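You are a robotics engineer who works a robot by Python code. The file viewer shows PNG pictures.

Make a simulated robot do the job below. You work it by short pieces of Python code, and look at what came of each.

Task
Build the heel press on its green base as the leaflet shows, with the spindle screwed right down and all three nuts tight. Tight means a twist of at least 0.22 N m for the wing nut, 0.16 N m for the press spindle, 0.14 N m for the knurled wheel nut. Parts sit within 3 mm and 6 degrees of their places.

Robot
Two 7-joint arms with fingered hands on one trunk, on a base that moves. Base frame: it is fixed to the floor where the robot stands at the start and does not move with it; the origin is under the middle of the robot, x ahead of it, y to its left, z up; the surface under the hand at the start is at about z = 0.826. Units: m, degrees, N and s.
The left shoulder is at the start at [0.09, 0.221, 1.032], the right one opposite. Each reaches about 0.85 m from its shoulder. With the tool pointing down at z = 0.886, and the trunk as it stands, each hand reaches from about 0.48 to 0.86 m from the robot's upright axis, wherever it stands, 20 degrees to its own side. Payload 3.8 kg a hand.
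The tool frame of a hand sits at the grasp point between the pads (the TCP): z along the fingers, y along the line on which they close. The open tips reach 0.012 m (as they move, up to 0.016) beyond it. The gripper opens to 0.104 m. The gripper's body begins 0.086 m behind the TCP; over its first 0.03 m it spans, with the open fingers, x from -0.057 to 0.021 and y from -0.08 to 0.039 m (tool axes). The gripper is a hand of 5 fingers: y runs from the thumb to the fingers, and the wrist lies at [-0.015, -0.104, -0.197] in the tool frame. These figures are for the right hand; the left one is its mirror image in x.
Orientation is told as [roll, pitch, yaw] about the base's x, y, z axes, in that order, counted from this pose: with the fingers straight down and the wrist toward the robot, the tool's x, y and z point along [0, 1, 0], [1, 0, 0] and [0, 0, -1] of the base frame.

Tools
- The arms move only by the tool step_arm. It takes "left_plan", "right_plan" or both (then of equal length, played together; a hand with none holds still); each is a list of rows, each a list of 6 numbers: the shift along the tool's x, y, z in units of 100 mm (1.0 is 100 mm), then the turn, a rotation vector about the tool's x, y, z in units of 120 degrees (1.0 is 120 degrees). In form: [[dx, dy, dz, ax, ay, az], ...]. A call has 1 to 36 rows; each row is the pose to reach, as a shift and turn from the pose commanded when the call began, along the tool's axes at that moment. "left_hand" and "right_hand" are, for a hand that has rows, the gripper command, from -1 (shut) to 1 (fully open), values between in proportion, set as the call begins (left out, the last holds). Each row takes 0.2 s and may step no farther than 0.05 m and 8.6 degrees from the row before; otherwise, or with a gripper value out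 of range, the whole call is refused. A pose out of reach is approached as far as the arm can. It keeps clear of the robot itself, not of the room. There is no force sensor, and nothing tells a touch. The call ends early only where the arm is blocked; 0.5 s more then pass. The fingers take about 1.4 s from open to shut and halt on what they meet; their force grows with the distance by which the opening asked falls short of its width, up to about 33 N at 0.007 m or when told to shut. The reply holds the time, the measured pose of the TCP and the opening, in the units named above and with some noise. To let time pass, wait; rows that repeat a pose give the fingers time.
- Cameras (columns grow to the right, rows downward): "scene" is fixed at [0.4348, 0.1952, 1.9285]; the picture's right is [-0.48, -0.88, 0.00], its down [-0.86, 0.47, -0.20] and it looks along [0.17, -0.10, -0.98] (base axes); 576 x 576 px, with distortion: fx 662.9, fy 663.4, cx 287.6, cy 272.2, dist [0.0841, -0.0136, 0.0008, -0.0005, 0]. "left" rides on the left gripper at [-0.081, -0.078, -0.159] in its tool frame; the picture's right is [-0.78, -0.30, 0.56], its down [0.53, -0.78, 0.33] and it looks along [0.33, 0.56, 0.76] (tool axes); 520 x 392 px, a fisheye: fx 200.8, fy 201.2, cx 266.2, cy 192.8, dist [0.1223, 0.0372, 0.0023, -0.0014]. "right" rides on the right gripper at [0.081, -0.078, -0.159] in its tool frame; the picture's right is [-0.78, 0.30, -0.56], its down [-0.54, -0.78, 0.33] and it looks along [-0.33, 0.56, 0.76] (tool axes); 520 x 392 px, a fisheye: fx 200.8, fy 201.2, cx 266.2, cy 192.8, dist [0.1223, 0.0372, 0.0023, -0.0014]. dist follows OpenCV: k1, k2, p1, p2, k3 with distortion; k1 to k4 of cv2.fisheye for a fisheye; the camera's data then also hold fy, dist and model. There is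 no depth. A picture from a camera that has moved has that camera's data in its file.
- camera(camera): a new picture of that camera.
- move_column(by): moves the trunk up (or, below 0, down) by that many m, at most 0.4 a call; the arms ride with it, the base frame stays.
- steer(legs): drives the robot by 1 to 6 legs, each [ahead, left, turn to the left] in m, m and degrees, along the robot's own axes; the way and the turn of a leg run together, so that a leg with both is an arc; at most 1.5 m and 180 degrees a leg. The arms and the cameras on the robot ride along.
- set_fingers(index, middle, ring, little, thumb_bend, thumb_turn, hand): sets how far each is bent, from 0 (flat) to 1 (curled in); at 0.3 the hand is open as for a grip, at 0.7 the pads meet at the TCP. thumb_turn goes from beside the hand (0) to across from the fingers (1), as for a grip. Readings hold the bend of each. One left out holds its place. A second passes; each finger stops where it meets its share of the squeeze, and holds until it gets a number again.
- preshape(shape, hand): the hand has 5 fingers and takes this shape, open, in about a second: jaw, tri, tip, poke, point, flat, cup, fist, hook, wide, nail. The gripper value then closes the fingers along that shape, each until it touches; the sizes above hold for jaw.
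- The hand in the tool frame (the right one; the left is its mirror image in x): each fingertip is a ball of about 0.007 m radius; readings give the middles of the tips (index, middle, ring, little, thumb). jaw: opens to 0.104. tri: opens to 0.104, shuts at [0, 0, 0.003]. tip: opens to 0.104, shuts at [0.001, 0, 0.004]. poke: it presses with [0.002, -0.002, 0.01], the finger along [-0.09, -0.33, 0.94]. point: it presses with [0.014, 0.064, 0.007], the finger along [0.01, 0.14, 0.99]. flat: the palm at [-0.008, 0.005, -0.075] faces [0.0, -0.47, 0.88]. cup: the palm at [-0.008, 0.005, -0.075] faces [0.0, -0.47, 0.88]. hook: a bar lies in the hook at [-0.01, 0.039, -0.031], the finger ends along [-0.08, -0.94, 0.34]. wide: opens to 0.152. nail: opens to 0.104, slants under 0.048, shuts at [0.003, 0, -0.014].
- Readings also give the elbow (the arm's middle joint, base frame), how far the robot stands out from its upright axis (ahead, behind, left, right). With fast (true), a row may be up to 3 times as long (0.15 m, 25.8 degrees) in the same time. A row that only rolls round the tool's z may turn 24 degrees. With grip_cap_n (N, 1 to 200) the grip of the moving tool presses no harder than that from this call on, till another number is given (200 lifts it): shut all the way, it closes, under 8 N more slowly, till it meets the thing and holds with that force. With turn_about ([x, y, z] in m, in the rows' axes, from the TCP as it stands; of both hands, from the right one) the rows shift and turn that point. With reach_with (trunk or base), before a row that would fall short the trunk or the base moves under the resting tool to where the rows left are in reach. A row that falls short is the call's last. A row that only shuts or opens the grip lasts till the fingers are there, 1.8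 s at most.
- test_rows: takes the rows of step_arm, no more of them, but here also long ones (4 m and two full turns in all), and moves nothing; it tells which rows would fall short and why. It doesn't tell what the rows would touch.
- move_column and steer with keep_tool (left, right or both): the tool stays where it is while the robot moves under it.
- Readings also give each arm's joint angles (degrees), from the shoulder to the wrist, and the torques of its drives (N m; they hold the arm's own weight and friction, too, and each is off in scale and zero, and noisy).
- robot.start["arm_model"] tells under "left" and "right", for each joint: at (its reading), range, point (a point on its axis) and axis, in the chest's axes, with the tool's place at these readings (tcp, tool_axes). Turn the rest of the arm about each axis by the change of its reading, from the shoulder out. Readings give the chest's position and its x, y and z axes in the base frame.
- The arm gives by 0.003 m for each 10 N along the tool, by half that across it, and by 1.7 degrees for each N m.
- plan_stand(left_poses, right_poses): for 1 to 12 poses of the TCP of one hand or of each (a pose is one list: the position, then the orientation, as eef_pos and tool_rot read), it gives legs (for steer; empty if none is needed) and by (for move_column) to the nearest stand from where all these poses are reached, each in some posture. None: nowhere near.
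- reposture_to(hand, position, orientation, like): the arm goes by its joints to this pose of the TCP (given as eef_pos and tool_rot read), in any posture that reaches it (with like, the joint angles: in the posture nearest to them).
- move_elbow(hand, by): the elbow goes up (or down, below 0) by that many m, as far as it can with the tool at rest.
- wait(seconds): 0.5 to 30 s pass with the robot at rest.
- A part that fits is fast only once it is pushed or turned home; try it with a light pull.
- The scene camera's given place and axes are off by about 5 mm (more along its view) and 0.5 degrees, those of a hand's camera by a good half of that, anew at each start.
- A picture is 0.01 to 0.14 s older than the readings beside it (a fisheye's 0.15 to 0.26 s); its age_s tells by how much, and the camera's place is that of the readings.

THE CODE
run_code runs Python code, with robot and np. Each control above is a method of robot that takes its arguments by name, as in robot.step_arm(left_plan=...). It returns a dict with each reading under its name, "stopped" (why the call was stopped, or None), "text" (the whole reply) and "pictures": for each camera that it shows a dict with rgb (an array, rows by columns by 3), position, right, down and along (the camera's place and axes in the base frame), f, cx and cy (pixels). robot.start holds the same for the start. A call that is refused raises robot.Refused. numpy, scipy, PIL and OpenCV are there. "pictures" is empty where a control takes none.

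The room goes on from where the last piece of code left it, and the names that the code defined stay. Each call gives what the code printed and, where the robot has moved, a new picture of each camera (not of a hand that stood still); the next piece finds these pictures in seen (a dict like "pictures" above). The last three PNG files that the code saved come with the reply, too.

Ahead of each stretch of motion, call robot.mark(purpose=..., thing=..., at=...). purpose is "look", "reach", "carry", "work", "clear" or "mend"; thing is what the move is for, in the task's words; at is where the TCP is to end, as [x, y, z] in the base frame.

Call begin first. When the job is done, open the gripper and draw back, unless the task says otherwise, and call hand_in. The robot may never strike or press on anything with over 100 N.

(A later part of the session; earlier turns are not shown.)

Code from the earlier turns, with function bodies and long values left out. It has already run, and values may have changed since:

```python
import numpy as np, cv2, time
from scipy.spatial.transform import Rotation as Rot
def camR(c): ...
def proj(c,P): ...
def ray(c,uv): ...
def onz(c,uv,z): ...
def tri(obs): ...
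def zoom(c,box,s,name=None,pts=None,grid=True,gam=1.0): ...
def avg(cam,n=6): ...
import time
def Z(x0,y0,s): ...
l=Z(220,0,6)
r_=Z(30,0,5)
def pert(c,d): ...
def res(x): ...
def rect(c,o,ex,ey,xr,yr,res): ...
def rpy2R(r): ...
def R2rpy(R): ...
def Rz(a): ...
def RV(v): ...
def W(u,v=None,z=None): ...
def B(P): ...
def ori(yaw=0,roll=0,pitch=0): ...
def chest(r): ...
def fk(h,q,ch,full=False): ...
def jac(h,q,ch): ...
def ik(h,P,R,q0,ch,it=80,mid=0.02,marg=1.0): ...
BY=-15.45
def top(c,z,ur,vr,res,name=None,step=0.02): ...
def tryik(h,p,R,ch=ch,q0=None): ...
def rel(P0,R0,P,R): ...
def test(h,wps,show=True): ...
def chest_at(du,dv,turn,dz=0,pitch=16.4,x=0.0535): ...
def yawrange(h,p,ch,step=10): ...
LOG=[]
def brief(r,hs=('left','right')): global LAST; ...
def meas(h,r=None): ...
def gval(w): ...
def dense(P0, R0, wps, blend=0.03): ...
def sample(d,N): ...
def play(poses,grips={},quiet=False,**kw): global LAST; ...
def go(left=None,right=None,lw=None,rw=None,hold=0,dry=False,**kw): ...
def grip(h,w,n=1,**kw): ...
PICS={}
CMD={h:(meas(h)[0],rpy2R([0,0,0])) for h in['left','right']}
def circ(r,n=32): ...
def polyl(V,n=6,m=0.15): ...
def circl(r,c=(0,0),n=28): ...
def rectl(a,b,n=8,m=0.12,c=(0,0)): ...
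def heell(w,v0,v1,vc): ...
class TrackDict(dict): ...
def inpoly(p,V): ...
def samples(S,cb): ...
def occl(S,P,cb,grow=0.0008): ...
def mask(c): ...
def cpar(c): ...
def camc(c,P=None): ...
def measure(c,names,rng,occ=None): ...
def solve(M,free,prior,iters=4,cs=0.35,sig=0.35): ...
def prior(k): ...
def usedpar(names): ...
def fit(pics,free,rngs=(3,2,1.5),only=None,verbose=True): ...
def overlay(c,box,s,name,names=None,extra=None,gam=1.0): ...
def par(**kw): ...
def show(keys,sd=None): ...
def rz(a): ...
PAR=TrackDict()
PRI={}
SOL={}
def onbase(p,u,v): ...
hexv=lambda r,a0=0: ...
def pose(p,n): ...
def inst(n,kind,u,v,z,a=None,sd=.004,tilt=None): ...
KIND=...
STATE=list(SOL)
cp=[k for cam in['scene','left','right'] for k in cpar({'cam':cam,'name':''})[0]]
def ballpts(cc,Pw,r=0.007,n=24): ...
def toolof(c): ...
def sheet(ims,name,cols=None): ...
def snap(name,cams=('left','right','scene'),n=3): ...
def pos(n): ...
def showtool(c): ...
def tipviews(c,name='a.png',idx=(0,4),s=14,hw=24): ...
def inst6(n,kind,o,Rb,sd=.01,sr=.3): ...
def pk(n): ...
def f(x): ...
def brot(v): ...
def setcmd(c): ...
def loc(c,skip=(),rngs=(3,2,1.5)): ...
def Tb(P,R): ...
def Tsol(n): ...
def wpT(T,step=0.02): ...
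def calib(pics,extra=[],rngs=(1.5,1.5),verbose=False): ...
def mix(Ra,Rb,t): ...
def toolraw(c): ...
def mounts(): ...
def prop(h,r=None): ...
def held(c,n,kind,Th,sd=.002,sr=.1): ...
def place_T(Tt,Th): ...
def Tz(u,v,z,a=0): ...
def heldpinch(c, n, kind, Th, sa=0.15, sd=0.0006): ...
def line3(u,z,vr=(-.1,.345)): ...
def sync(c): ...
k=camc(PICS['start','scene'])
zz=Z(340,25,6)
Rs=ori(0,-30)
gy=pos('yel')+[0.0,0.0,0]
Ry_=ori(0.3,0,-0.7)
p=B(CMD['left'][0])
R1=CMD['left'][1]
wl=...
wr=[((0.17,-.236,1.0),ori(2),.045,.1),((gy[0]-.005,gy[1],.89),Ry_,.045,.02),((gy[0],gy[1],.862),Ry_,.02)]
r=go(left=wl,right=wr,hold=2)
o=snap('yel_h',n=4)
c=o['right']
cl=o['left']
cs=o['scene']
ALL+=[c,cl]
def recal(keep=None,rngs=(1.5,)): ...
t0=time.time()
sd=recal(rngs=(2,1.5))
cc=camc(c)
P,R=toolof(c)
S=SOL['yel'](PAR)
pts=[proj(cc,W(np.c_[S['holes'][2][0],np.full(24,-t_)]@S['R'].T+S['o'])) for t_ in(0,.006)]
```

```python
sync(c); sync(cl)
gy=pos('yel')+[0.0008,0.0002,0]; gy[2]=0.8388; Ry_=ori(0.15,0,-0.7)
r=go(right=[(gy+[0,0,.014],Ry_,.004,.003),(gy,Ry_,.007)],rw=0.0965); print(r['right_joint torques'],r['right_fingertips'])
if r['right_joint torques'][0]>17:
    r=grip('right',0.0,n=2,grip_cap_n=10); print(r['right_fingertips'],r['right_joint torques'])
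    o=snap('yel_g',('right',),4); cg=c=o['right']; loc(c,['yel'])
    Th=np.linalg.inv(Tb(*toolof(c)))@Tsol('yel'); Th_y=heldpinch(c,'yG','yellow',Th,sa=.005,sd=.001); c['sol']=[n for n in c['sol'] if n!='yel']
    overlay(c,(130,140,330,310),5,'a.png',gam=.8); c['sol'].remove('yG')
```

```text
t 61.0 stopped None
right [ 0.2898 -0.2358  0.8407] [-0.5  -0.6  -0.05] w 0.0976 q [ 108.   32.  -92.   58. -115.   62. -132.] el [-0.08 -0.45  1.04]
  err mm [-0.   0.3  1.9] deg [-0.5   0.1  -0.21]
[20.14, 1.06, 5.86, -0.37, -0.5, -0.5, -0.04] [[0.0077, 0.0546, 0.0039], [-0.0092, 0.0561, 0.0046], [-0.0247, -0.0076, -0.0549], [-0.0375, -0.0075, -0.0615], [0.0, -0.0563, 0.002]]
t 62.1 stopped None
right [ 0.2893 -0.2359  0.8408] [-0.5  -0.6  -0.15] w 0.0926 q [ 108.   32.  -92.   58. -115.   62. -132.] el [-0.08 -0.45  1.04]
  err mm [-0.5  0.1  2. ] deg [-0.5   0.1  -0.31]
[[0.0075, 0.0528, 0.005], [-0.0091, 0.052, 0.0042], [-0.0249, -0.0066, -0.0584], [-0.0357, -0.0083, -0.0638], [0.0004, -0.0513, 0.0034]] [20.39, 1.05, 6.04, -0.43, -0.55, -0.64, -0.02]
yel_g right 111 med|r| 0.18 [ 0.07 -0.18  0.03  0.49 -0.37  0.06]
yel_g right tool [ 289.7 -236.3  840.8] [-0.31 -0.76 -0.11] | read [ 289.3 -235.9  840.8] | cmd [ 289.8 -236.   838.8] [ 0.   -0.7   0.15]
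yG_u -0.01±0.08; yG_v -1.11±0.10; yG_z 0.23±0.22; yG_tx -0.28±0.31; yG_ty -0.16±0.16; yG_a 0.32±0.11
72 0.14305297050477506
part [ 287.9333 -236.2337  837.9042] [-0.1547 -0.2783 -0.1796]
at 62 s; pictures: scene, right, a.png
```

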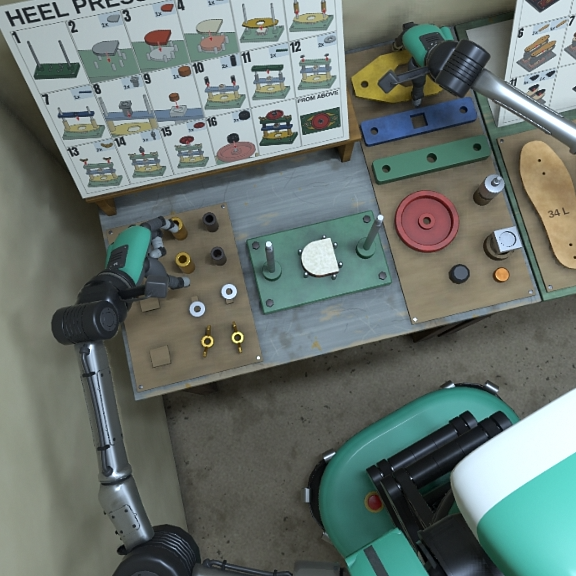

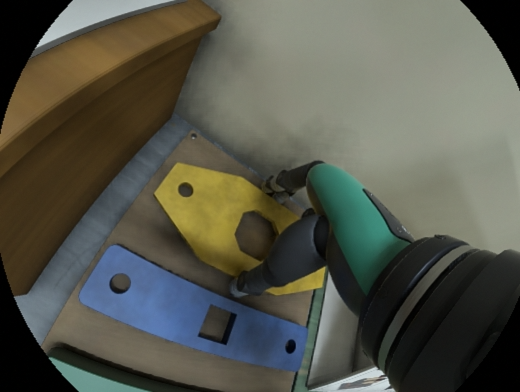

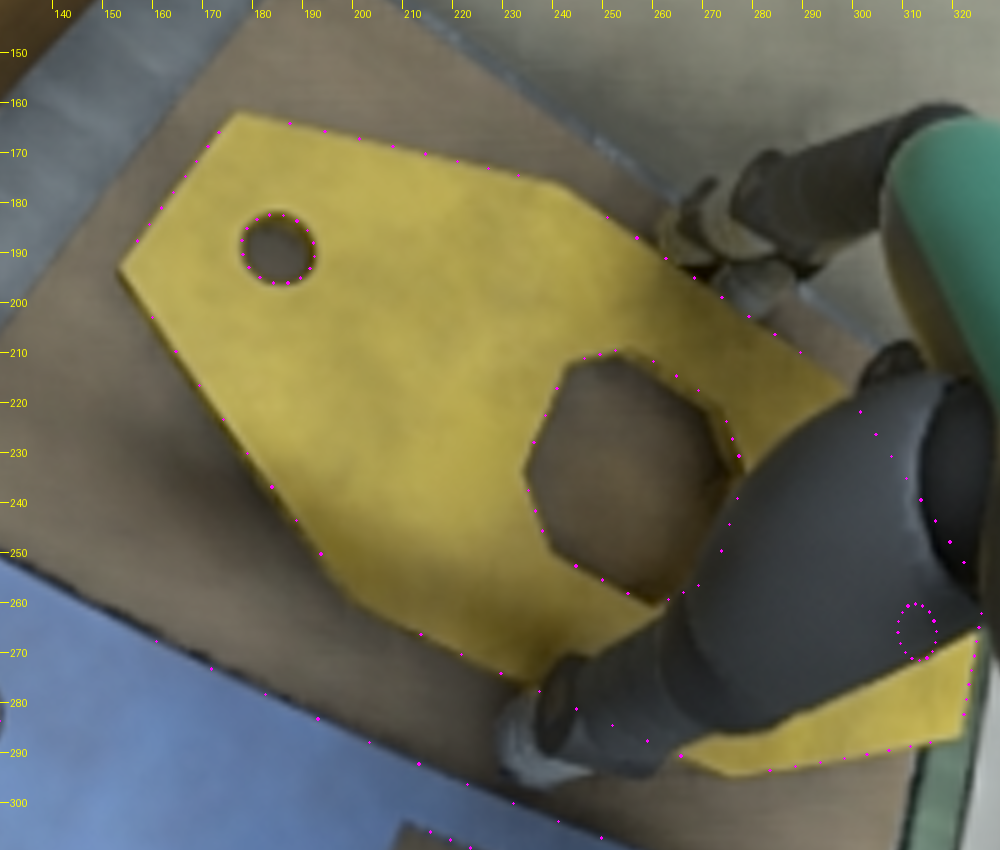

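```python
STATE.remove('yel'); ALL.append(cg); sync(cg); gy=B(CMD['right'][0]); Ry_=CMD['right'][1]
robot.mark(purpose='carry',thing='yellow plate',at=list(W(0,0,.87)))
r=go(right=[(gy+[0,0,.014],Ry_,.006)],hold=2); print(r['right_fingertips'],r['right_joint torques'])
o=snap('yel_l',('right',),4); c=o['right']; loc(c)
Th_y2=heldpinch(c,'yH','yellow',Th_y,sa=.05,sd=.001)
overlay(c,(130,140,330,310),4,'a.png',gam=.8); c['sol'].remove('yH')
```

```text
t 63.4 stopped None
right [ 0.291  -0.2354  0.8542] [-0.4  -0.6  -0.05] w 0.0931 q [ 109.   32.  -92.   58. -115.   64. -133.] el [-0.08 -0.44  1.04]
  err mm [ 1.4  0.7 -0.6] deg [-0.02  0.09  0.07]
[[0.009, 0.0525, 0.0048], [-0.0095, 0.0497, 0.0043], [-0.0248, -0.0057, -0.0652], [-0.0371, -0.0056, -0.0696], [0.0003, -0.0518, 0.0034]] [21.83, 0.15, 6.6, -0.47, -0.6, -0.72, -0.08]
yel_l right 113 med|r| 0.20 [-0.1  -0.41 -0.18 -0.27  0.17  1.33]
yel_l right tool [ 290.3 -236.2  853.7] [-0.28 -0.66 -0.13] | read [ 291.  -235.4  854.2] | cmd [ 289.6 -236.1  854.8] [-0.38 -0.69 -0.12]
yH_u -0.13±0.09; yH_v 1.34±0.11; yH_z 0.84±0.23; yH_tx 0.23±0.33; yH_ty -3.98±0.22; yH_a 0.12±0.12
71 0.15703041871597215
part [ 289.8982 -236.193   850.0517] [-4.1138  0.0539 -0.3536]
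at 63 s; pictures: scene, right, a.png
```

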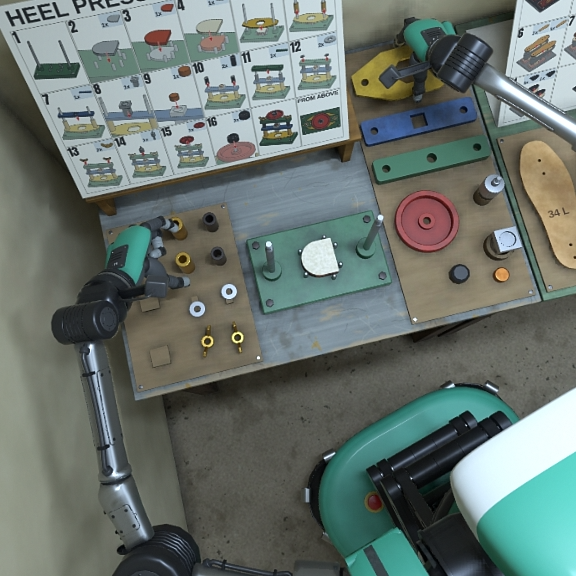

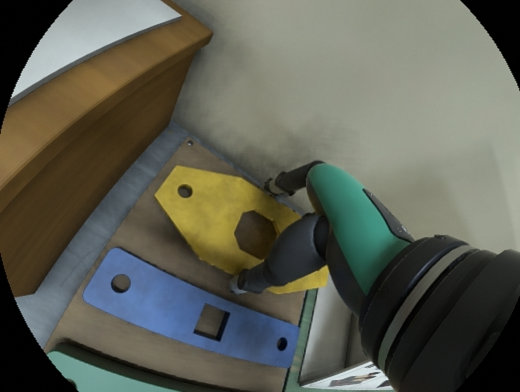

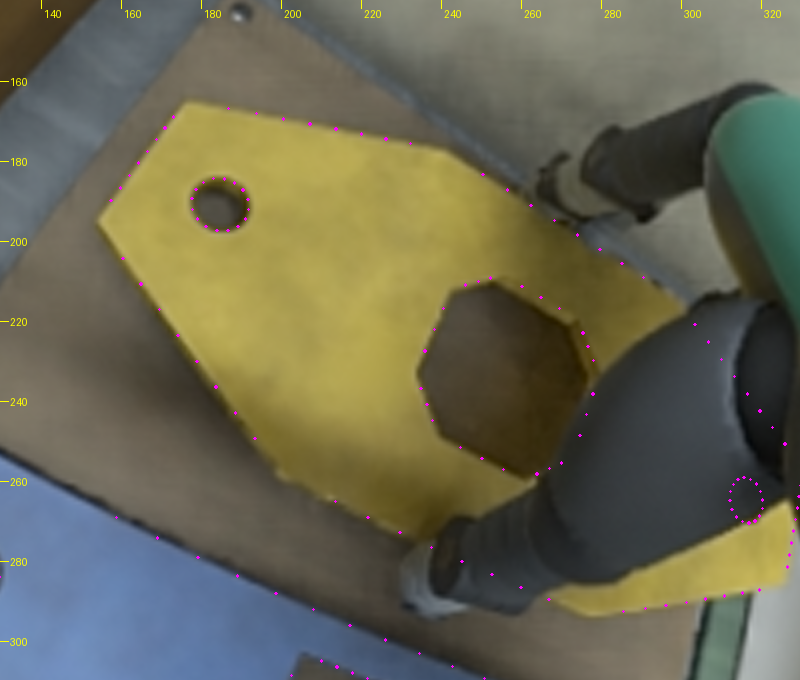

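```python
ims=[]
for k in(cg,c):
    cc=camc(k); P,R=toolof(k); ims.append(zoom(k,(250,165,310,220),13,pts=np.vstack([ballpts(cc,P+R@k['tips'][i]) for i in(0,1)]),gam=.6))
sheet(ims,'a.png')
for k,Th in((cg,Th_y),(c,Th_y2)):
    print([np.round((np.linalg.inv(Th)@np.r_[k['tips'][i],1])[:3]*1000,1) for i in(0,1,4)])
print(LOG[-2]['right_bend'],LOG[-1]['right_bend'])
```

```text
[array([54.6,  7.5, -1.7]), array([53.8, -9.1, -0.9]), array([-49.5,   0.3,  -1. ])]
[array([52.9,  9.2,  0.1]), array([50.2, -9.3, -0.6]), array([-51.4,   0.1,  -0.4])]
[0.34, 0.36, 0.97, 0.98, 0.35, 0.98] [0.34, 0.37, 1.0, 1.0, 0.34, 0.98]
at 63 s; pictures: a.png
```

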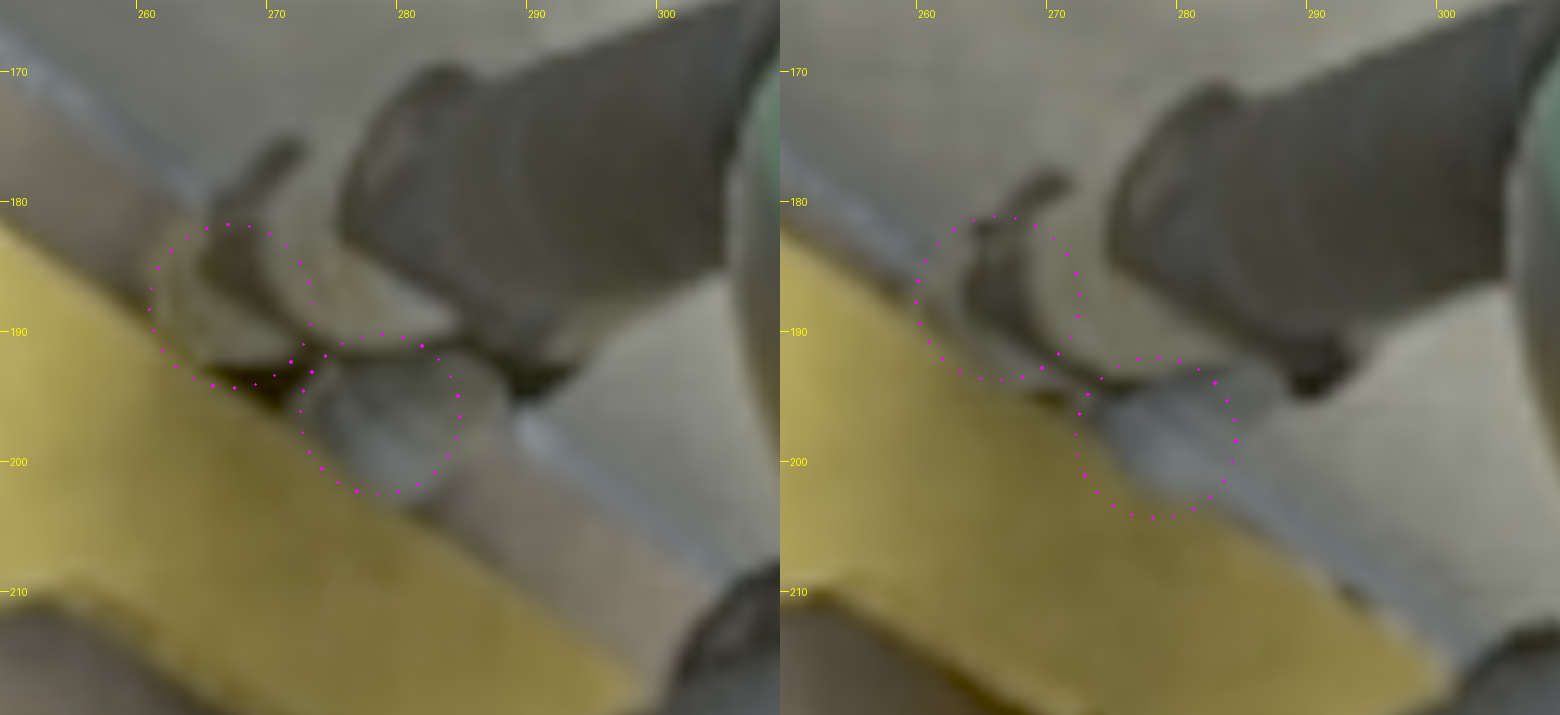

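```python
robot.mark(purpose='mend',thing='yellow plate',at=list(W(gy)))
Ry_=ori(0.15,0,-0.9); g1=np.array([0.2892,-0.2362,0.8405])
r=go(right=[(g1,Ry_,.006)],quiet=True)
g2=g1+[0,0,-0.0035]
r=play({'right':[CMD['right']]+[(W(g1*(1-t)+g2*t),Ry_) for t in(.5,1)]},{'right':gval(0.097)}); print(r['right_joint torques'],r['right_fingertips'])
```

```text
t 66.1 stopped None
right [ 0.2899 -0.2382  0.8379] [ 0.2  -0.9   0.35] w 0.0924 q [ 108.   33.  -92.   59. -116.   62. -132.] el [-0.09 -0.45  1.04]
  err mm [ 0.7 -2.   0.9] deg [0.2 0.  0.2]
[19.06, 0.56, 5.92, -0.07, -0.21, -0.5, -0.16] [[0.0093, 0.0537, 0.0048], [-0.0093, 0.0522, 0.0042], [-0.0253, -0.0057, -0.065], [-0.0371, -0.0056, -0.0696], [0.0003, -0.0553, 0.0035]]
at 66 s; pictures: scene, right
```

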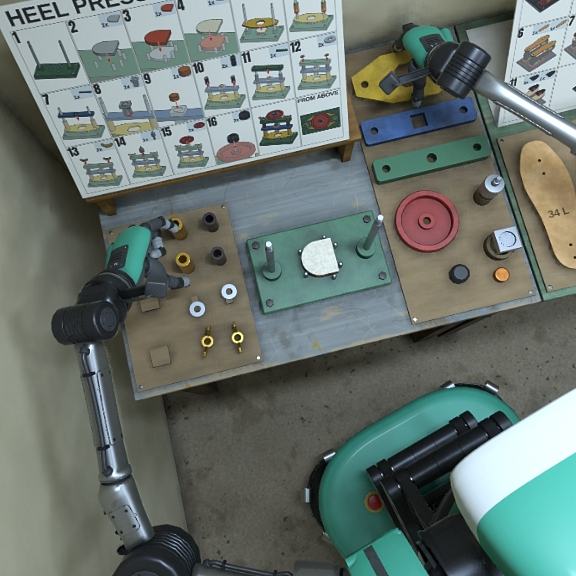

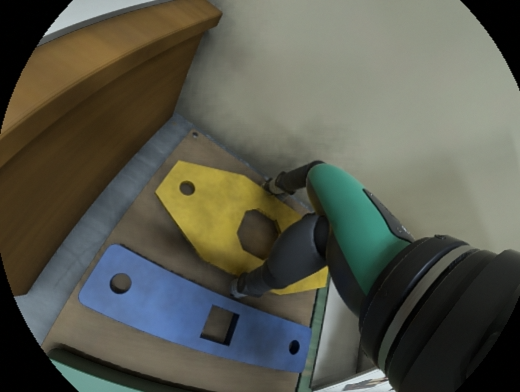

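```python
o=snap('yel_o',('right',),4); c=o['right']; loc(c)
inst('yel2','yellow',*pos('yel'),a=0.,sd=.004); PRI['yel2_z']=(PAR['yel_z'],.0005); c['sol'].append('yel2')
sd,M=fit([c],pk('yel2'),(3,2,1.5),only=['yel2']); show(pk('yel2'),sd)
Th=np.linalg.inv(Tb(*toolof(c)))@Tsol('yel2'); print([np.round((np.linalg.inv(Th)@np.r_[c['tips'][i],1])[:3]*1000,1) for i in(0,1,4)])
```

```text
yel_o right 110 med|r| 0.21 [-0.37 -0.4  -0.73 -1.2   0.28  2.2 ]
yel_o right tool [ 289.2 -235.6  837.1] [ 0.23 -0.88  0.12] | read [ 289.9 -238.2  837.9] | cmd [ 289.2 -236.2  837. ] [-0.   -0.9   0.15]
yel_o right 71 med|r| 0.15 [-0.37 -0.4  -0.73 -1.2   0.28  2.2 ]
yel2_u 288.13±0.08; yel2_v -235.85±0.07; yel2_z 838.13±0.18; yel2_a 0.06±0.09
[array([54.9,  9.6, -5. ]), array([53.4, -9. , -4.5]), array([-54.1,   0.5,  -5.4])]
at 66 s; pictures: none, as the robot has not moved
```

```python
CMD['right']=(CMD['right'][0],CMD['right'][1]); g3=g2+[0,0,.001]
r=play({'right':[(W(g3),Ry_)]*6},{'right':-1},grip_cap_n=10); print(r['right_fingertips'],r['right_joint torques'])
o=snap('yel_g2',('right',),4); cg=c=o['right']; loc(c)
Th=np.linalg.inv(Tb(*toolof(c)))@Tsol('yel2'); Th_y=heldpinch(c,'yG2','yellow',Th,sa=.02,sd=.001)
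def tipsin(Th,c): print('tips in part',[np.round((np.linalg.inv(Th)@np.r_[c['tips'][i],1])[:3]*1000,1) for i in(0,1,4)])
tipsin(Th_y,c); c['sol'].remove('yG2')
robot.mark(purpose='carry',thing='yellow plate',at=list(W(0,0,.87)))
r=go(right=[(g3+[0,0,.016],Ry_,.006)],hold=2); print(r['right_fingertips'],r['right_joint torques'])
o=snap('yel_l2',('right',),4); c=o['right']; loc(c)
Th_y2=heldpinch(c,'yH2','yellow',Th_y,sa=.05,sd=.001); tipsin(Th_y2,c); c['sol'].remove('yH2')
```

```text
t 67.6 stopped None
right [ 0.2895 -0.2378  0.838 ] [ 0.3  -0.8   0.45] w 0.09 q [ 108.   33.  -92.   59. -116.   62. -132.] el [-0.08 -0.45  1.04]
  err mm [ 0.3 -1.6 -0. ] deg [0.3 0.1 0.3]
[[0.0093, 0.0537, 0.0048], [-0.0094, 0.0509, 0.0033], [-0.0252, -0.0072, -0.0638], [-0.036, -0.0077, -0.0673], [0.001, -0.0509, 0.003]] [21.2, 0.06, 6.59, -0.81, -0.44, -0.61, -0.11]
yel_g2 right 111 med|r| 0.16 [ 0.1   0.08 -0.31  0.26 -0.24 -0.24]
yel_g2 right tool [ 289.  -235.7  836.9] [ 0.22 -0.79  0.33] | read [ 289.5 -237.8  838. ] | cmd [ 289.2 -236.2  838. ] [-0.   -0.9   0.15]
yG2_u -0.10±0.08; yG2_v 1.42±0.13; yG2_z 0.19±0.22; yG2_tx 0.01±0.32; yG2_ty -0.09±0.19; yG2_a 0.45±0.12
70 0.15443616967050078
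part [ 289.5569 -235.9195  837.9615] [-0.0852  0.0159 -0.3921]
tips in part [array([53.1, 10.2, -5. ]), array([50.5, -8.6, -3.7]), array([-51.4,   0.5,  -4.7])]
t 68.7 stopped None
right [ 0.2899 -0.237   0.8529] [ 0.3  -0.8   0.45] w 0.0902 q [ 109.   33.  -92.   59. -115.   63. -133.] el [-0.08 -0.45  1.05]
  err mm [ 0.7 -0.8 -1.1] deg [0.3 0.1 0.3]
[[0.0081, 0.0531, 0.004], [-0.0094, 0.0509, 0.0033], [-0.0258, -0.0046, -0.0657], [-0.0374, -0.0052, -0.0716], [0.001, -0.0509, 0.003]] [21.93, 0.86, 6.74, -0.69, -0.57, -0.73, -0.09]
yel_l2 right 114 med|r| 0.19 [-0.15 -1.98  0.35  1.03  0.43  0.66]
yel_l2 right tool [ 289.3 -235.7  853. ] [ 0.28 -0.87  0.35] | read [ 289.9 -237.   852.9] | cmd [ 289.2 -236.2  854. ] [-0.   -0.9   0.15]
yH2_u -0.07±0.08; yH2_v 0.05±0.13; yH2_z 0.37±0.23; yH2_tx -0.04±0.30; yH2_ty 0.78±0.20; yH2_a 0.24±0.12
70 0.1127717872275538
part [ 289.8825 -236.0057  853.683 ] [ 0.7643 -0.0966 -0.6058]
tips in part [array([52.4,  9.3, -4. ]), array([50.5, -8.3, -3.2]), array([-51.5,   0.4,  -4.3])]
at 69 s; pictures: scene, right
```

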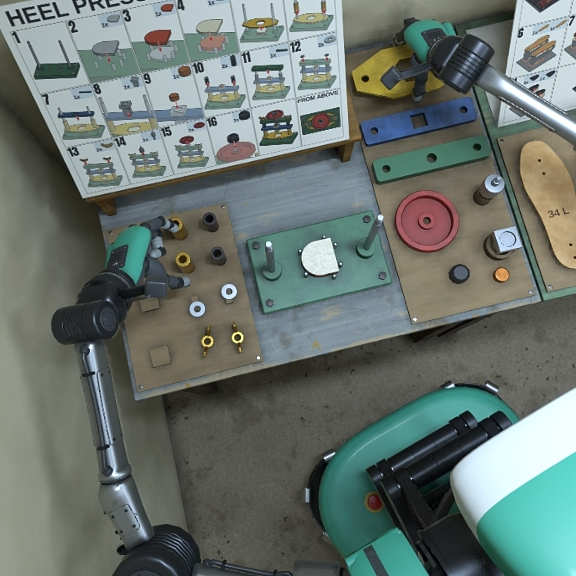

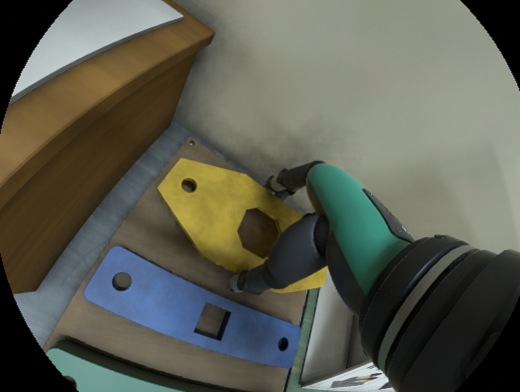

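```python
ALL.append(c); sync(c); Th_y=Th_y2
Tg=place_T(Tz(PAR['B_u'],PAR['B_v'],1.043,PAR['B_a']),Th_y); w=wpT(Tg,0.015); print(w[0],R2rpy(w[1])-[0,0,BY])
wr=[((0.28,-.228,.89),Ry_,.025,.03),((0.09,-.222,1.05),w[1],.035,.06),((0.0,-.1,1.065),w[1],.035,.05),(w[0]+[0,0,.012],w[1],.03,.01),w]
go(right=wr,dry=True)
r=go(right=wr,hold=2); print(r['right_fingertips'],r['right_joint torques'])
o=snap('yel_top',n=4); c=o['right']; cl=o['left']; cs=o['scene']
held(c,'yT','yellow',Th_y); cl['sol'].append('yT'); cs['sol'].append('yT')
loc(c,['yT']); loc(cl,['yT'])
overlay(c,(100,110,400,392),5,'a.png',gam=.8); overlay(cl,(400,90,520,230),8,'b.png',gam=.8)
```

```text
[-0.0017 -0.0004  1.0423] [-0.4794 -0.7663  1.0892]
18 rows; every row is in reach
right fingertips at the last pose, as now bent (base frame): [[0.675, 0.028, 1.04], [0.669, 0.012, 1.04], [0.61, 0.012, 1.109], [0.607, 0.0, 1.115], [0.573, 0.048, 1.04]]
t 73.0 stopped None
right [-0.0006  0.0001  1.0439] [-0.6  -0.8   0.85] w 0.0925 q [ 135.   10.  -87.   84. -101.  100.  -95.] el [-0.12 -0.34  1.17]
  err mm [1.1 0.5 1.6] deg [-0.12 -0.04 -0.24]
[[0.0077, 0.0533, 0.0055], [-0.0087, 0.0512, 0.0044], [-0.0248, -0.0037, -0.0651], [-0.0374, -0.0052, -0.0716], [0.001, -0.0509, 0.003]] [16.79, 3.88, 6.8, -3.18, -0.91, -0.1, -0.08]
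yel_top right 634 med|r| 0.19 [ 0.9  -0.18 -0.13 -0.59  0.9  -2.55]
yel_top right tool [  -0.6   -0.2 1044.1] [-0.63 -0.92  0.89] | read [  -0.6    0.1 1043.9] | cmd [  -1.7   -0.4 1042.3] [-0.48 -0.77  1.09]
yel_top left 725 med|r| 0.15 [-0.91 -0.31  0.3  -0.85 -0.26  0.92]
yel_top left tool [ 44.  214.9 922.8] [-30.1   -0.04  -0.22] | read [ 44.  214.7 923.2] | cmd [ 43.5 215.4 922.6] [-30.1   -0.03  -0.23]
at 73 s; pictures: scene, right, a.png, b.png
```

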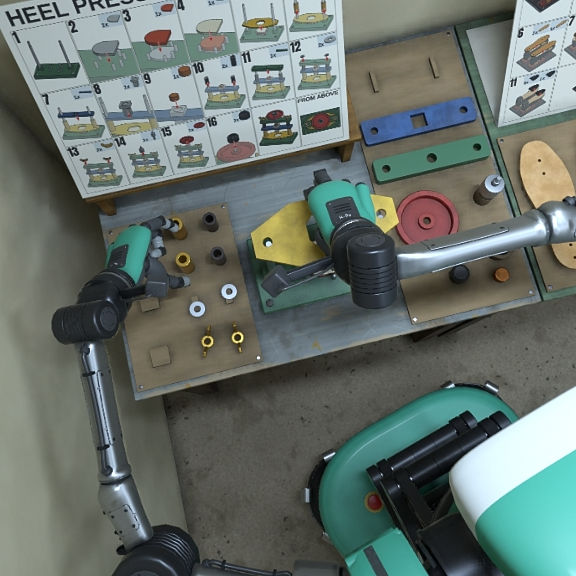

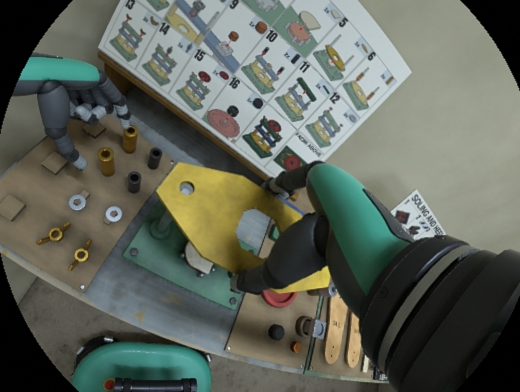

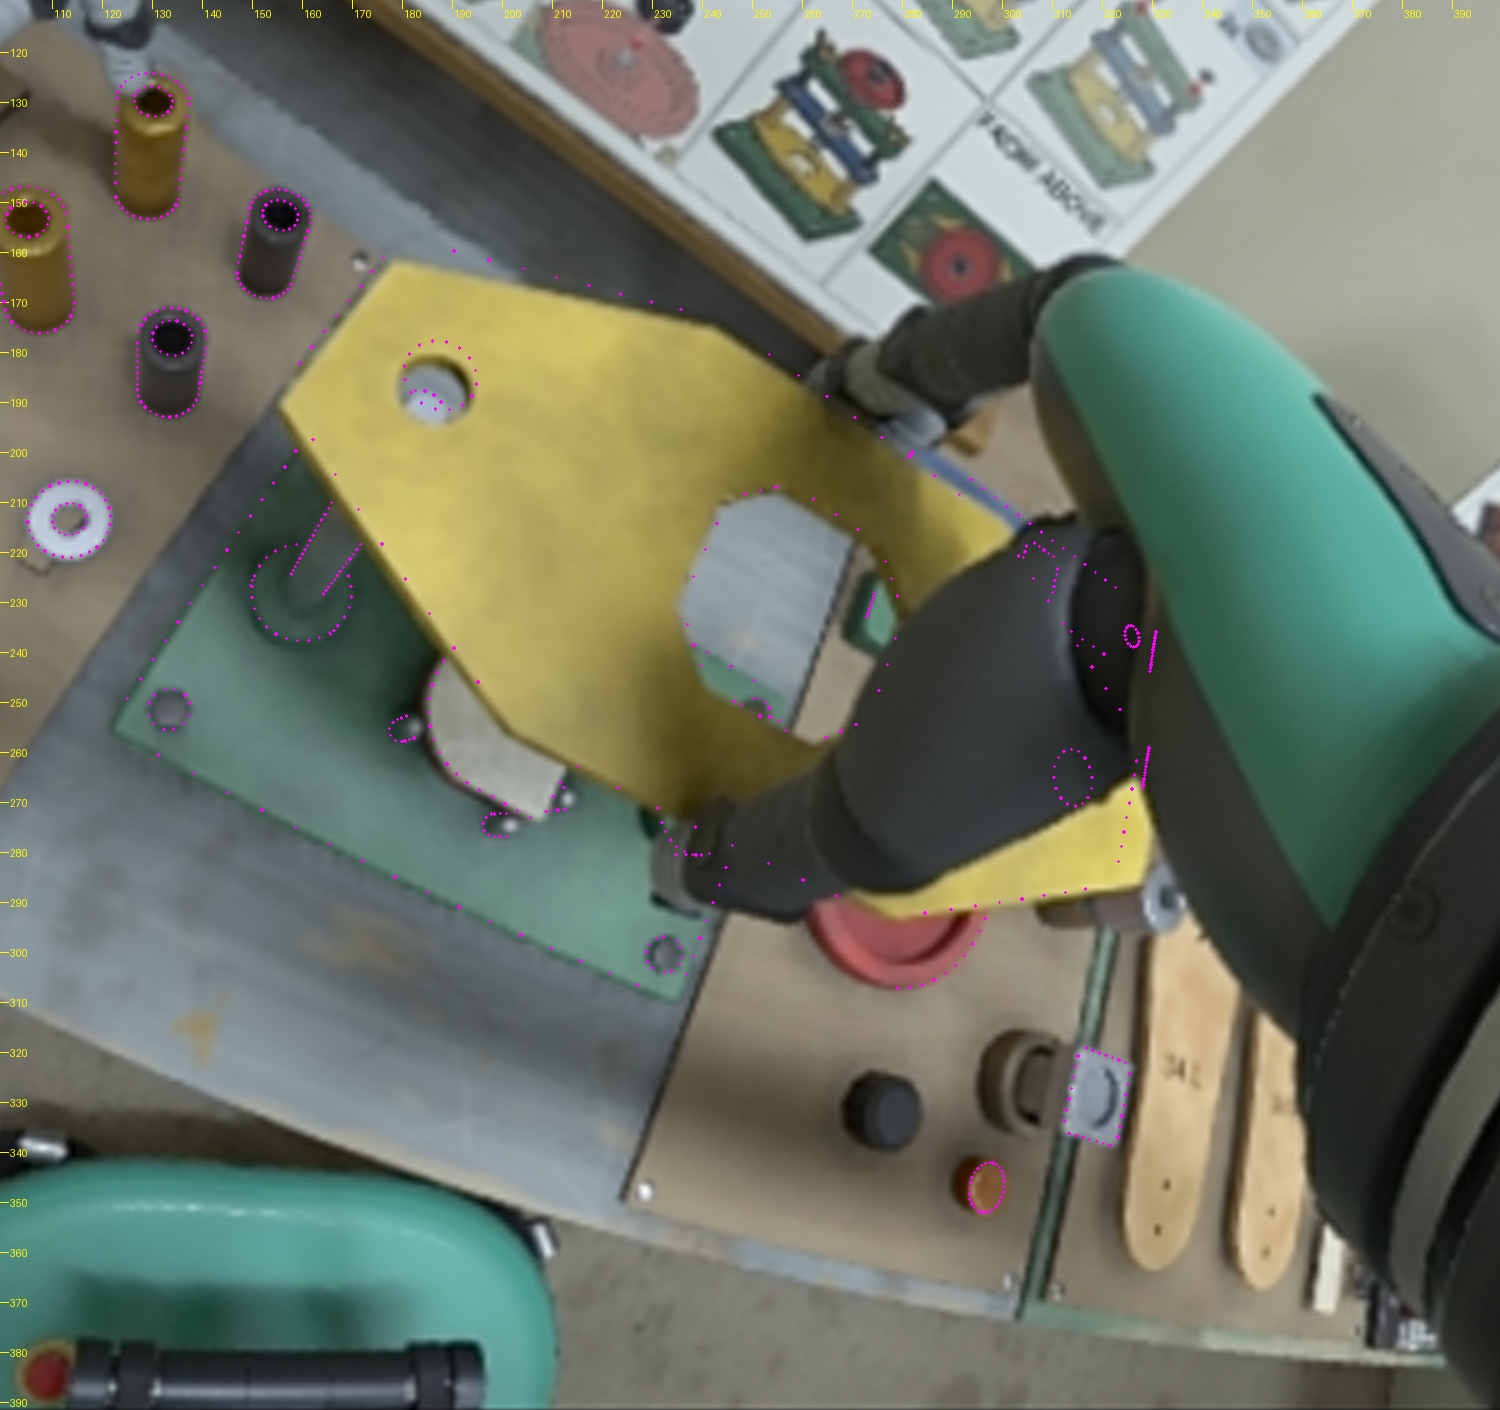

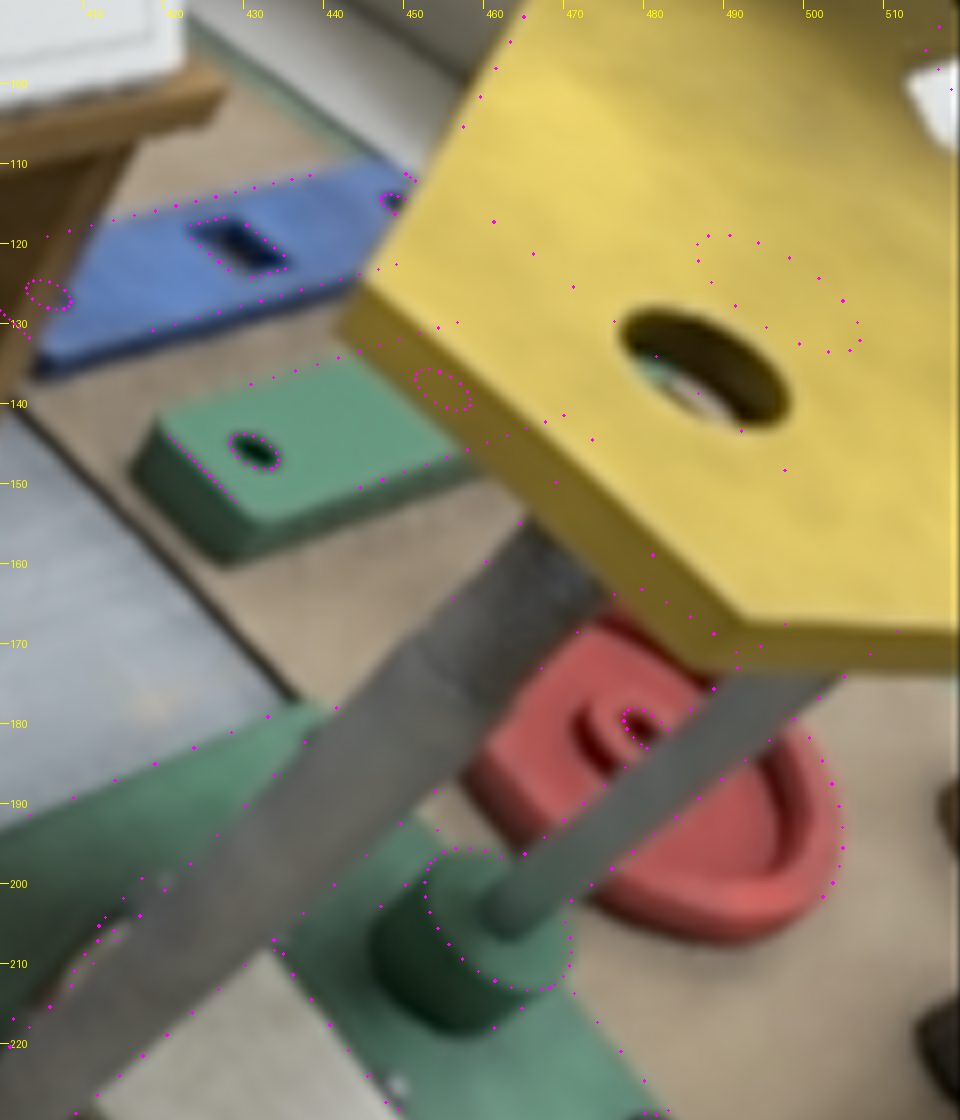

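```python
Th_y3=heldpinch(c,'yT0','yellow',Th_y@np.block([[RV([-4,0,0]),np.zeros((3,1))],[np.zeros((1,3)),1]]),sa=.1,sd=.0015); c['sol'].remove('yT0')
KIND['yellow_b']=lambda p:dict(KIND['yellow'](p),bot=1,z0=-p['yth']); par(yth=(.006,.002))
T=Tsol('yT0'); inst6('yT','yellow_b',T[:3,3],T[:3,:3],sd=.003,sr=.03)
cl['mask']=mask(dict(cl,rd=None,**{}) if 0 else {k:v for k,v in cl.items() if k not in('mask','rd')})
sd,M=fit([c,cl,cs],pk('yT')+['yth'],(3,2,1.5),only=['yT']); show(pk('yT')+['yth'],sd)
def postpos(sv,z=0): return onbase(PAR,0,sv*0.08)['o']+[0,0,z]
def holes(n,t):
    T=Tsol(n); print('tilt',np.degrees(Rot.from_matrix(T[:3,:3]).as_rotvec()).round(2))
    for sv in(1,-1): h_=(T@[0,sv*.08,-t,1])[:3]; print('hole underside',sv,np.round((h_-postpos(sv,PAR['zT']))*1000,2))
holes('yT',PAR['yth']); Th_y3=np.linalg.inv(Tb(*toolof(c)))@Tsol('yT'); tipsin(Th_y3,c)
sheet([overlay(cl,(430,100,520,190),6,None,gam=.8),overlay(c,(150,150,240,240),6,None,gam=.8),overlay(cs,(245,215,305,275),9,None)],'a.png')
```

```text
yT0_u 0.84±0.25; yT0_v -0.16±0.26; yT0_z 0.39±0.53; yT0_tx -0.17±0.71; yT0_ty -0.57±0.34; yT0_a 0.23±0.25
28 0.15858296287670304
part [  -0.1633    0.4102 1044.3995] [-4.7175 -0.3219 -0.3336]
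yel_top right 80 med|r| 0.27 [ 0.9  -0.18 -0.13 -0.59  0.9  -2.55]
yel_top left 53 med|r| 0.15 [-0.91 -0.31  0.3  -0.85 -0.26  0.92]
yel_top scene 39 med|r| 0.19 [0 0 0 0 0 0]
yT_u 0.06±0.07; yT_v 0.27±0.07; yT_z 1043.29±0.14; yT_tx -0.32±0.09; yT_ty 1.47±0.19; yT_a -0.28±0.06; yth 5.56±0.11
tilt [-5.04  1.16 -0.55]
hole underside 1 [1.88 0.16 2.07]
hole underside -1 [ 0.14  0.78 16.13]
tips in part [array([52.6,  8.8, -2.1]), array([50.9, -7.7, -2.3]), array([-51.4,  -0.5,  -4.1])]
at 73 s; pictures: a.png
```

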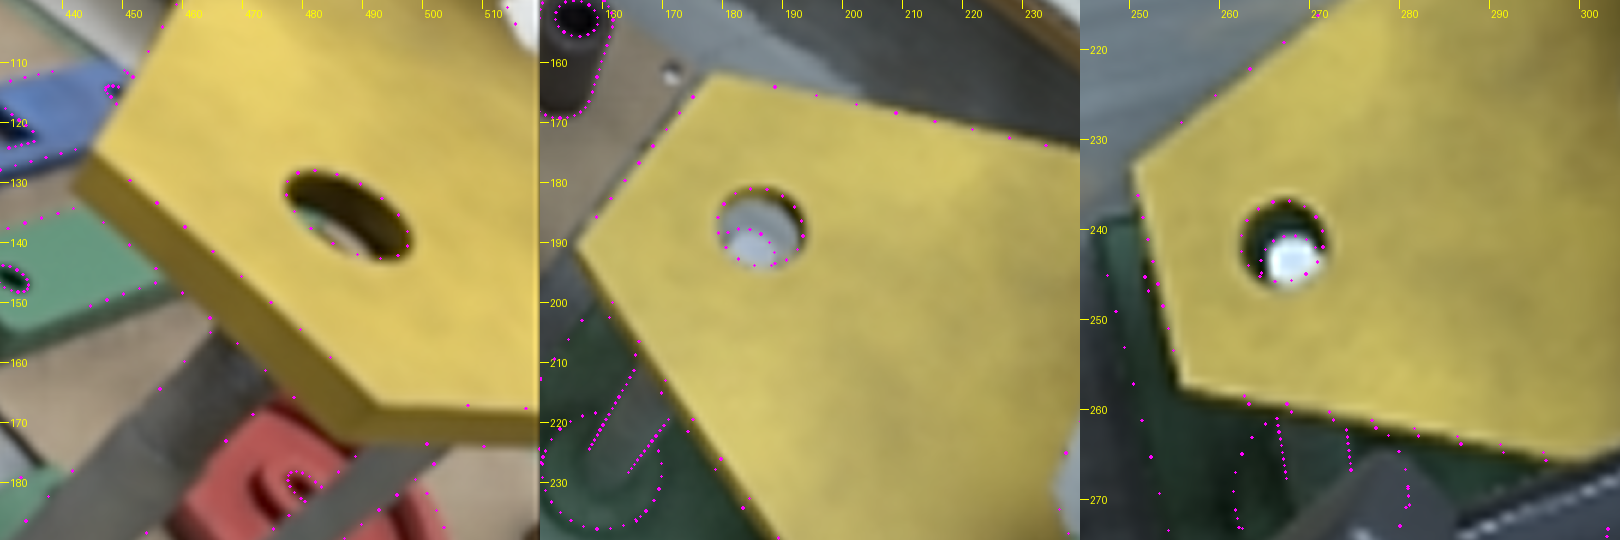

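```python
for k in(c,cl,cs): k['sol'].remove('yT')
CMD['right']=toolof(c)
Tt=Tz(PAR['B_u'],PAR['B_v'],1.042,PAR['B_a']); Tt[:3,:3]=RV([-2.3,0.4,0])@Tt[:3,:3]; Tt[:3,3]+=Tt[:3,:3]@[0,0,.003]-[0,0,.003]
w=wpT(place_T(Tt,Th_y3),0.003); print(w[0],R2rpy(w[1])-[0,0,BY])
w2=(w[0]+[0,0,-0.027],w[1],0.006)
r=go(right=[w+(0.001,),w2],hold=2); print(r['right_fingertips'],r['right_joint torques'])
o=snap('yel_in',n=3); c=o['right']; cl=o['left']; cs=o['scene']
def lookpart(o,h,n,kind,Th,sd=.002,sr=.04,rngs=(4,2.5,1.5),others=True):
    c=o[h]; held(c,n,kind,Th,sd,sr); pics=list(o.values())
    for k in pics:
        if k is not c: k['sol']=[x for x in k['sol'] if x!=n]+[n]
        if k['cam']!='scene':
            if k is not c: k['mask']=mask({a:b for a,b in k.items() if a not in('mask','rd')})
            sd_,M=fit([k],cpar(k)[1],(3,2,1.5),only=[x for x in k['sol'] if x!=n],verbose=False)
    held(c,n,kind,Th,sd,sr); showtool(c)
    sd_,M=fit(pics if others else [c],pk(n),rngs,only=[n]); show(pk(n),sd_)
    return np.linalg.inv(Tb(*toolof(c)))@Tsol(n)
Th_y4=lookpart(o,'right','yT2','yellow_b',Th_y3); holes('yT2',.003); tipsin(Th_y4,c)
sheet([overlay(cl,(410,110,520,220),5,None,gam=.8),overlay(c,(150,140,250,240),5,None,gam=.8),overlay(cs,(350,185,410,245),9,None)],'a.png')
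```

```text
[-0.0017 -0.0011  1.0428] [ 2.0907 -1.7163  1.507 ]
t 74.8 stopped None
right [-0.0014 -0.001   1.0147] [ 2.2  -1.5   1.75] w 0.0925 q [ 132.   13.  -88.   91. -104.   96.  -90.] el [-0.11 -0.35  1.16]
  err mm [ 0.2  0.1 -1.1] deg [0.1  0.22 0.25]
[[0.0077, 0.0533, 0.0055], [-0.0087, 0.0512, 0.0044], [-0.0248, -0.0037, -0.0651], [-0.0374, -0.0052, -0.0716], [0.0002, -0.0515, 0.0028]] [16.83, 2.72, 7.11, -3.47, -0.93, -0.07, -0.1]
yel_in right tool [  -1.8   -0.5 1015.2] [ 2.22 -1.55  1.67] | read [  -1.4   -1.  1014.7] | cmd [  -1.7   -1.1 1015.8] [ 2.09 -1.72  1.51]
yel_in left 73 med|r| 0.24 [-0.69 -0.26  0.16 -0.81 -1.16  1.26]
yel_in right 77 med|r| 0.35 [ 0.47 -0.14 -0.38 -0.39  1.35 -1.35]
yel_in scene 34 med|r| 0.11 [0 0 0 0 0 0]
yT2_u -1.29±0.07; yT2_v -0.24±0.07; yT2_z 1014.13±0.11; yT2_tx -0.02±0.07; yT2_ty -0.35±0.19; yT2_a 0.52±0.06
tilt [-2.2   0.22  0.8 ]
hole underside 1 [ -1.19   0.26 -20.6 ]
hole underside -1 [  0.72   0.4  -14.46]
tips in part [array([52.8,  8.6, -2.1]), array([51. , -7.9, -2.4]), array([-51.9,  -0.6,  -3.3])]
at 75 s; pictures: scene, right, a.png
```

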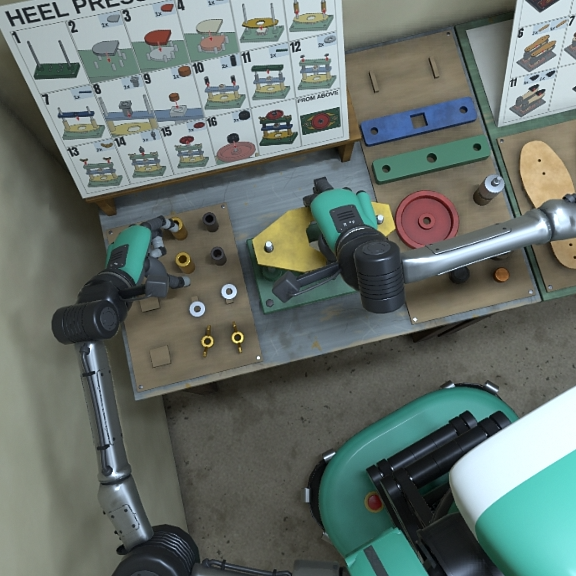

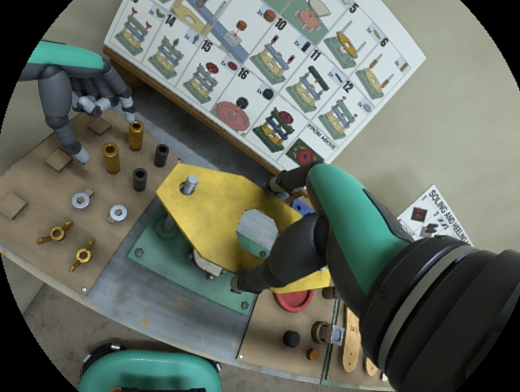

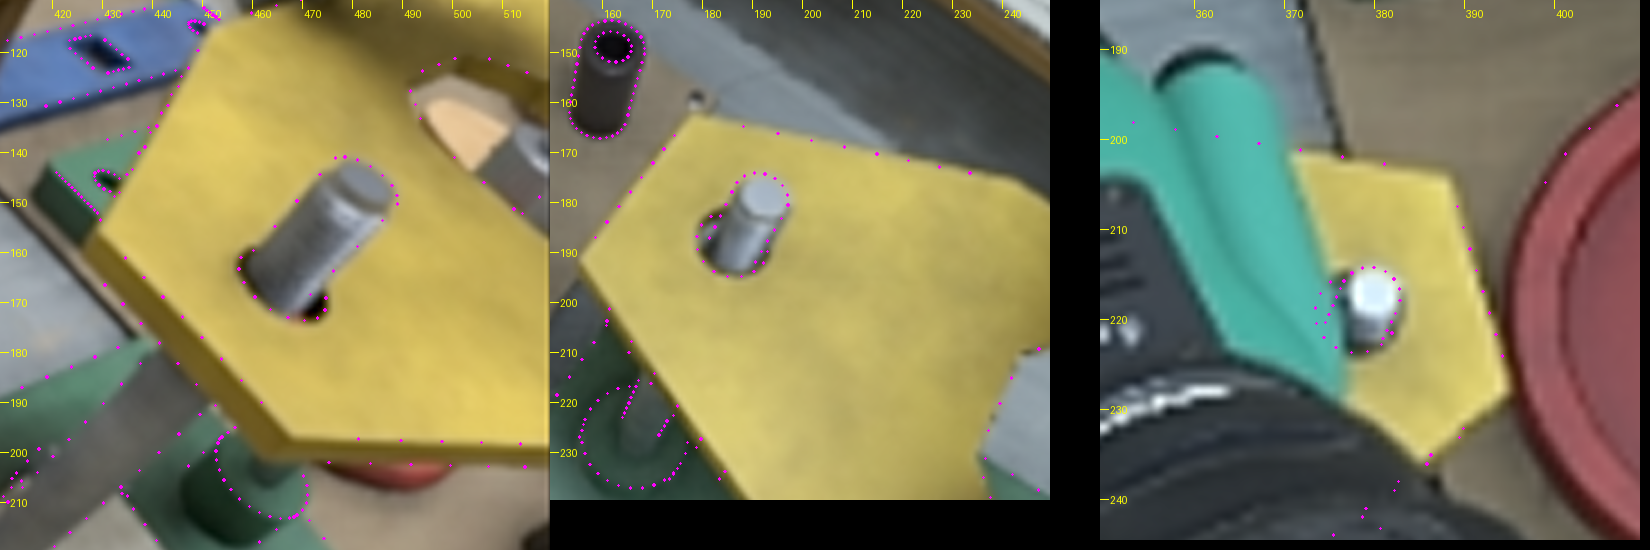

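```python
for k in(c,cl,cs): k['sol'].remove('yT2')
CMD['right']=toolof(c); p=B(CMD['right'][0])+[0.0002,-0.0003,0]; Rn=brot([0,0,-.55])@CMD['right'][1]
r=go(right=[(p+[0,0,-.002],Rn,.002,.0005),((p[0],p[1],.992),Rn,.005,0),((p[0],p[1],.935),Rn,.012)],hold=1); print(r['right_fingertips'],r['right_joint torques'])
o=snap('yel_mid',n=3); c=o['right']; cl=o['left']; cs=o['scene']
Th_y5=lookpart(o,'right','yT3','yellow_b',Th_y4); holes('yT3',.003); tipsin(Th_y5,c)
sheet([overlay(cl,(380,130,500,250),5,None,gam=.8),overlay(c,(150,120,270,240),5,None,gam=.8)],'a.png')
```

```text
t 77.7 stopped None
right [-0.0021 -0.0009  0.9355] [ 2.2  -1.5   1.15] w 0.092 q [ 126.   14.  -94.   97. -109.   92.  -83.] el [-0.09 -0.35  1.13]
  err mm [-0.5 -0.2  0.5] deg [-0.02  0.05  0.03]
[[0.0077, 0.0533, 0.0055], [-0.0087, 0.0512, 0.0044], [-0.0248, -0.0037, -0.0651], [-0.0374, -0.0052, -0.0716], [0.0002, -0.0515, 0.0028]] [16.79, 1.91, 7.46, -2.94, -0.91, 0.01, -0.01]
yel_mid right tool [ -1.6  -0.9 935.3] [ 2.16 -1.71  1.12] | read [ -2.1  -0.9 935.5] | cmd [ -1.6  -0.8 935. ] [ 2.22 -1.55  1.12]
yel_mid left 84 med|r| 0.15 [-0.37  0.1   0.71  0.17 -0.1   0.14]
yel_mid right 58 med|r| 0.15 [ 0.17 -0.55 -0.84  2.91  1.23 -2.95]
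yel_mid scene 32 med|r| 0.13 [0 0 0 0 0 0]
yT3_u -0.96±0.06; yT3_v -0.67±0.07; yT3_z 934.20±0.11; yT3_tx -2.83±0.08; yT3_ty 0.60±0.24; yT3_a 0.07±0.06
tilt [-5.09  0.67  0.33]
hole underside 1 [  -0.26   -0.56 -104.54]
hole underside -1 [  0.41   0.07 -90.36]
tips in part [array([52.7,  8.6, -1.2]), array([50.8, -7.9, -2.2]), array([-52. ,  -0.3,  -3.9])]
at 78 s; pictures: scene, right, a.png
```

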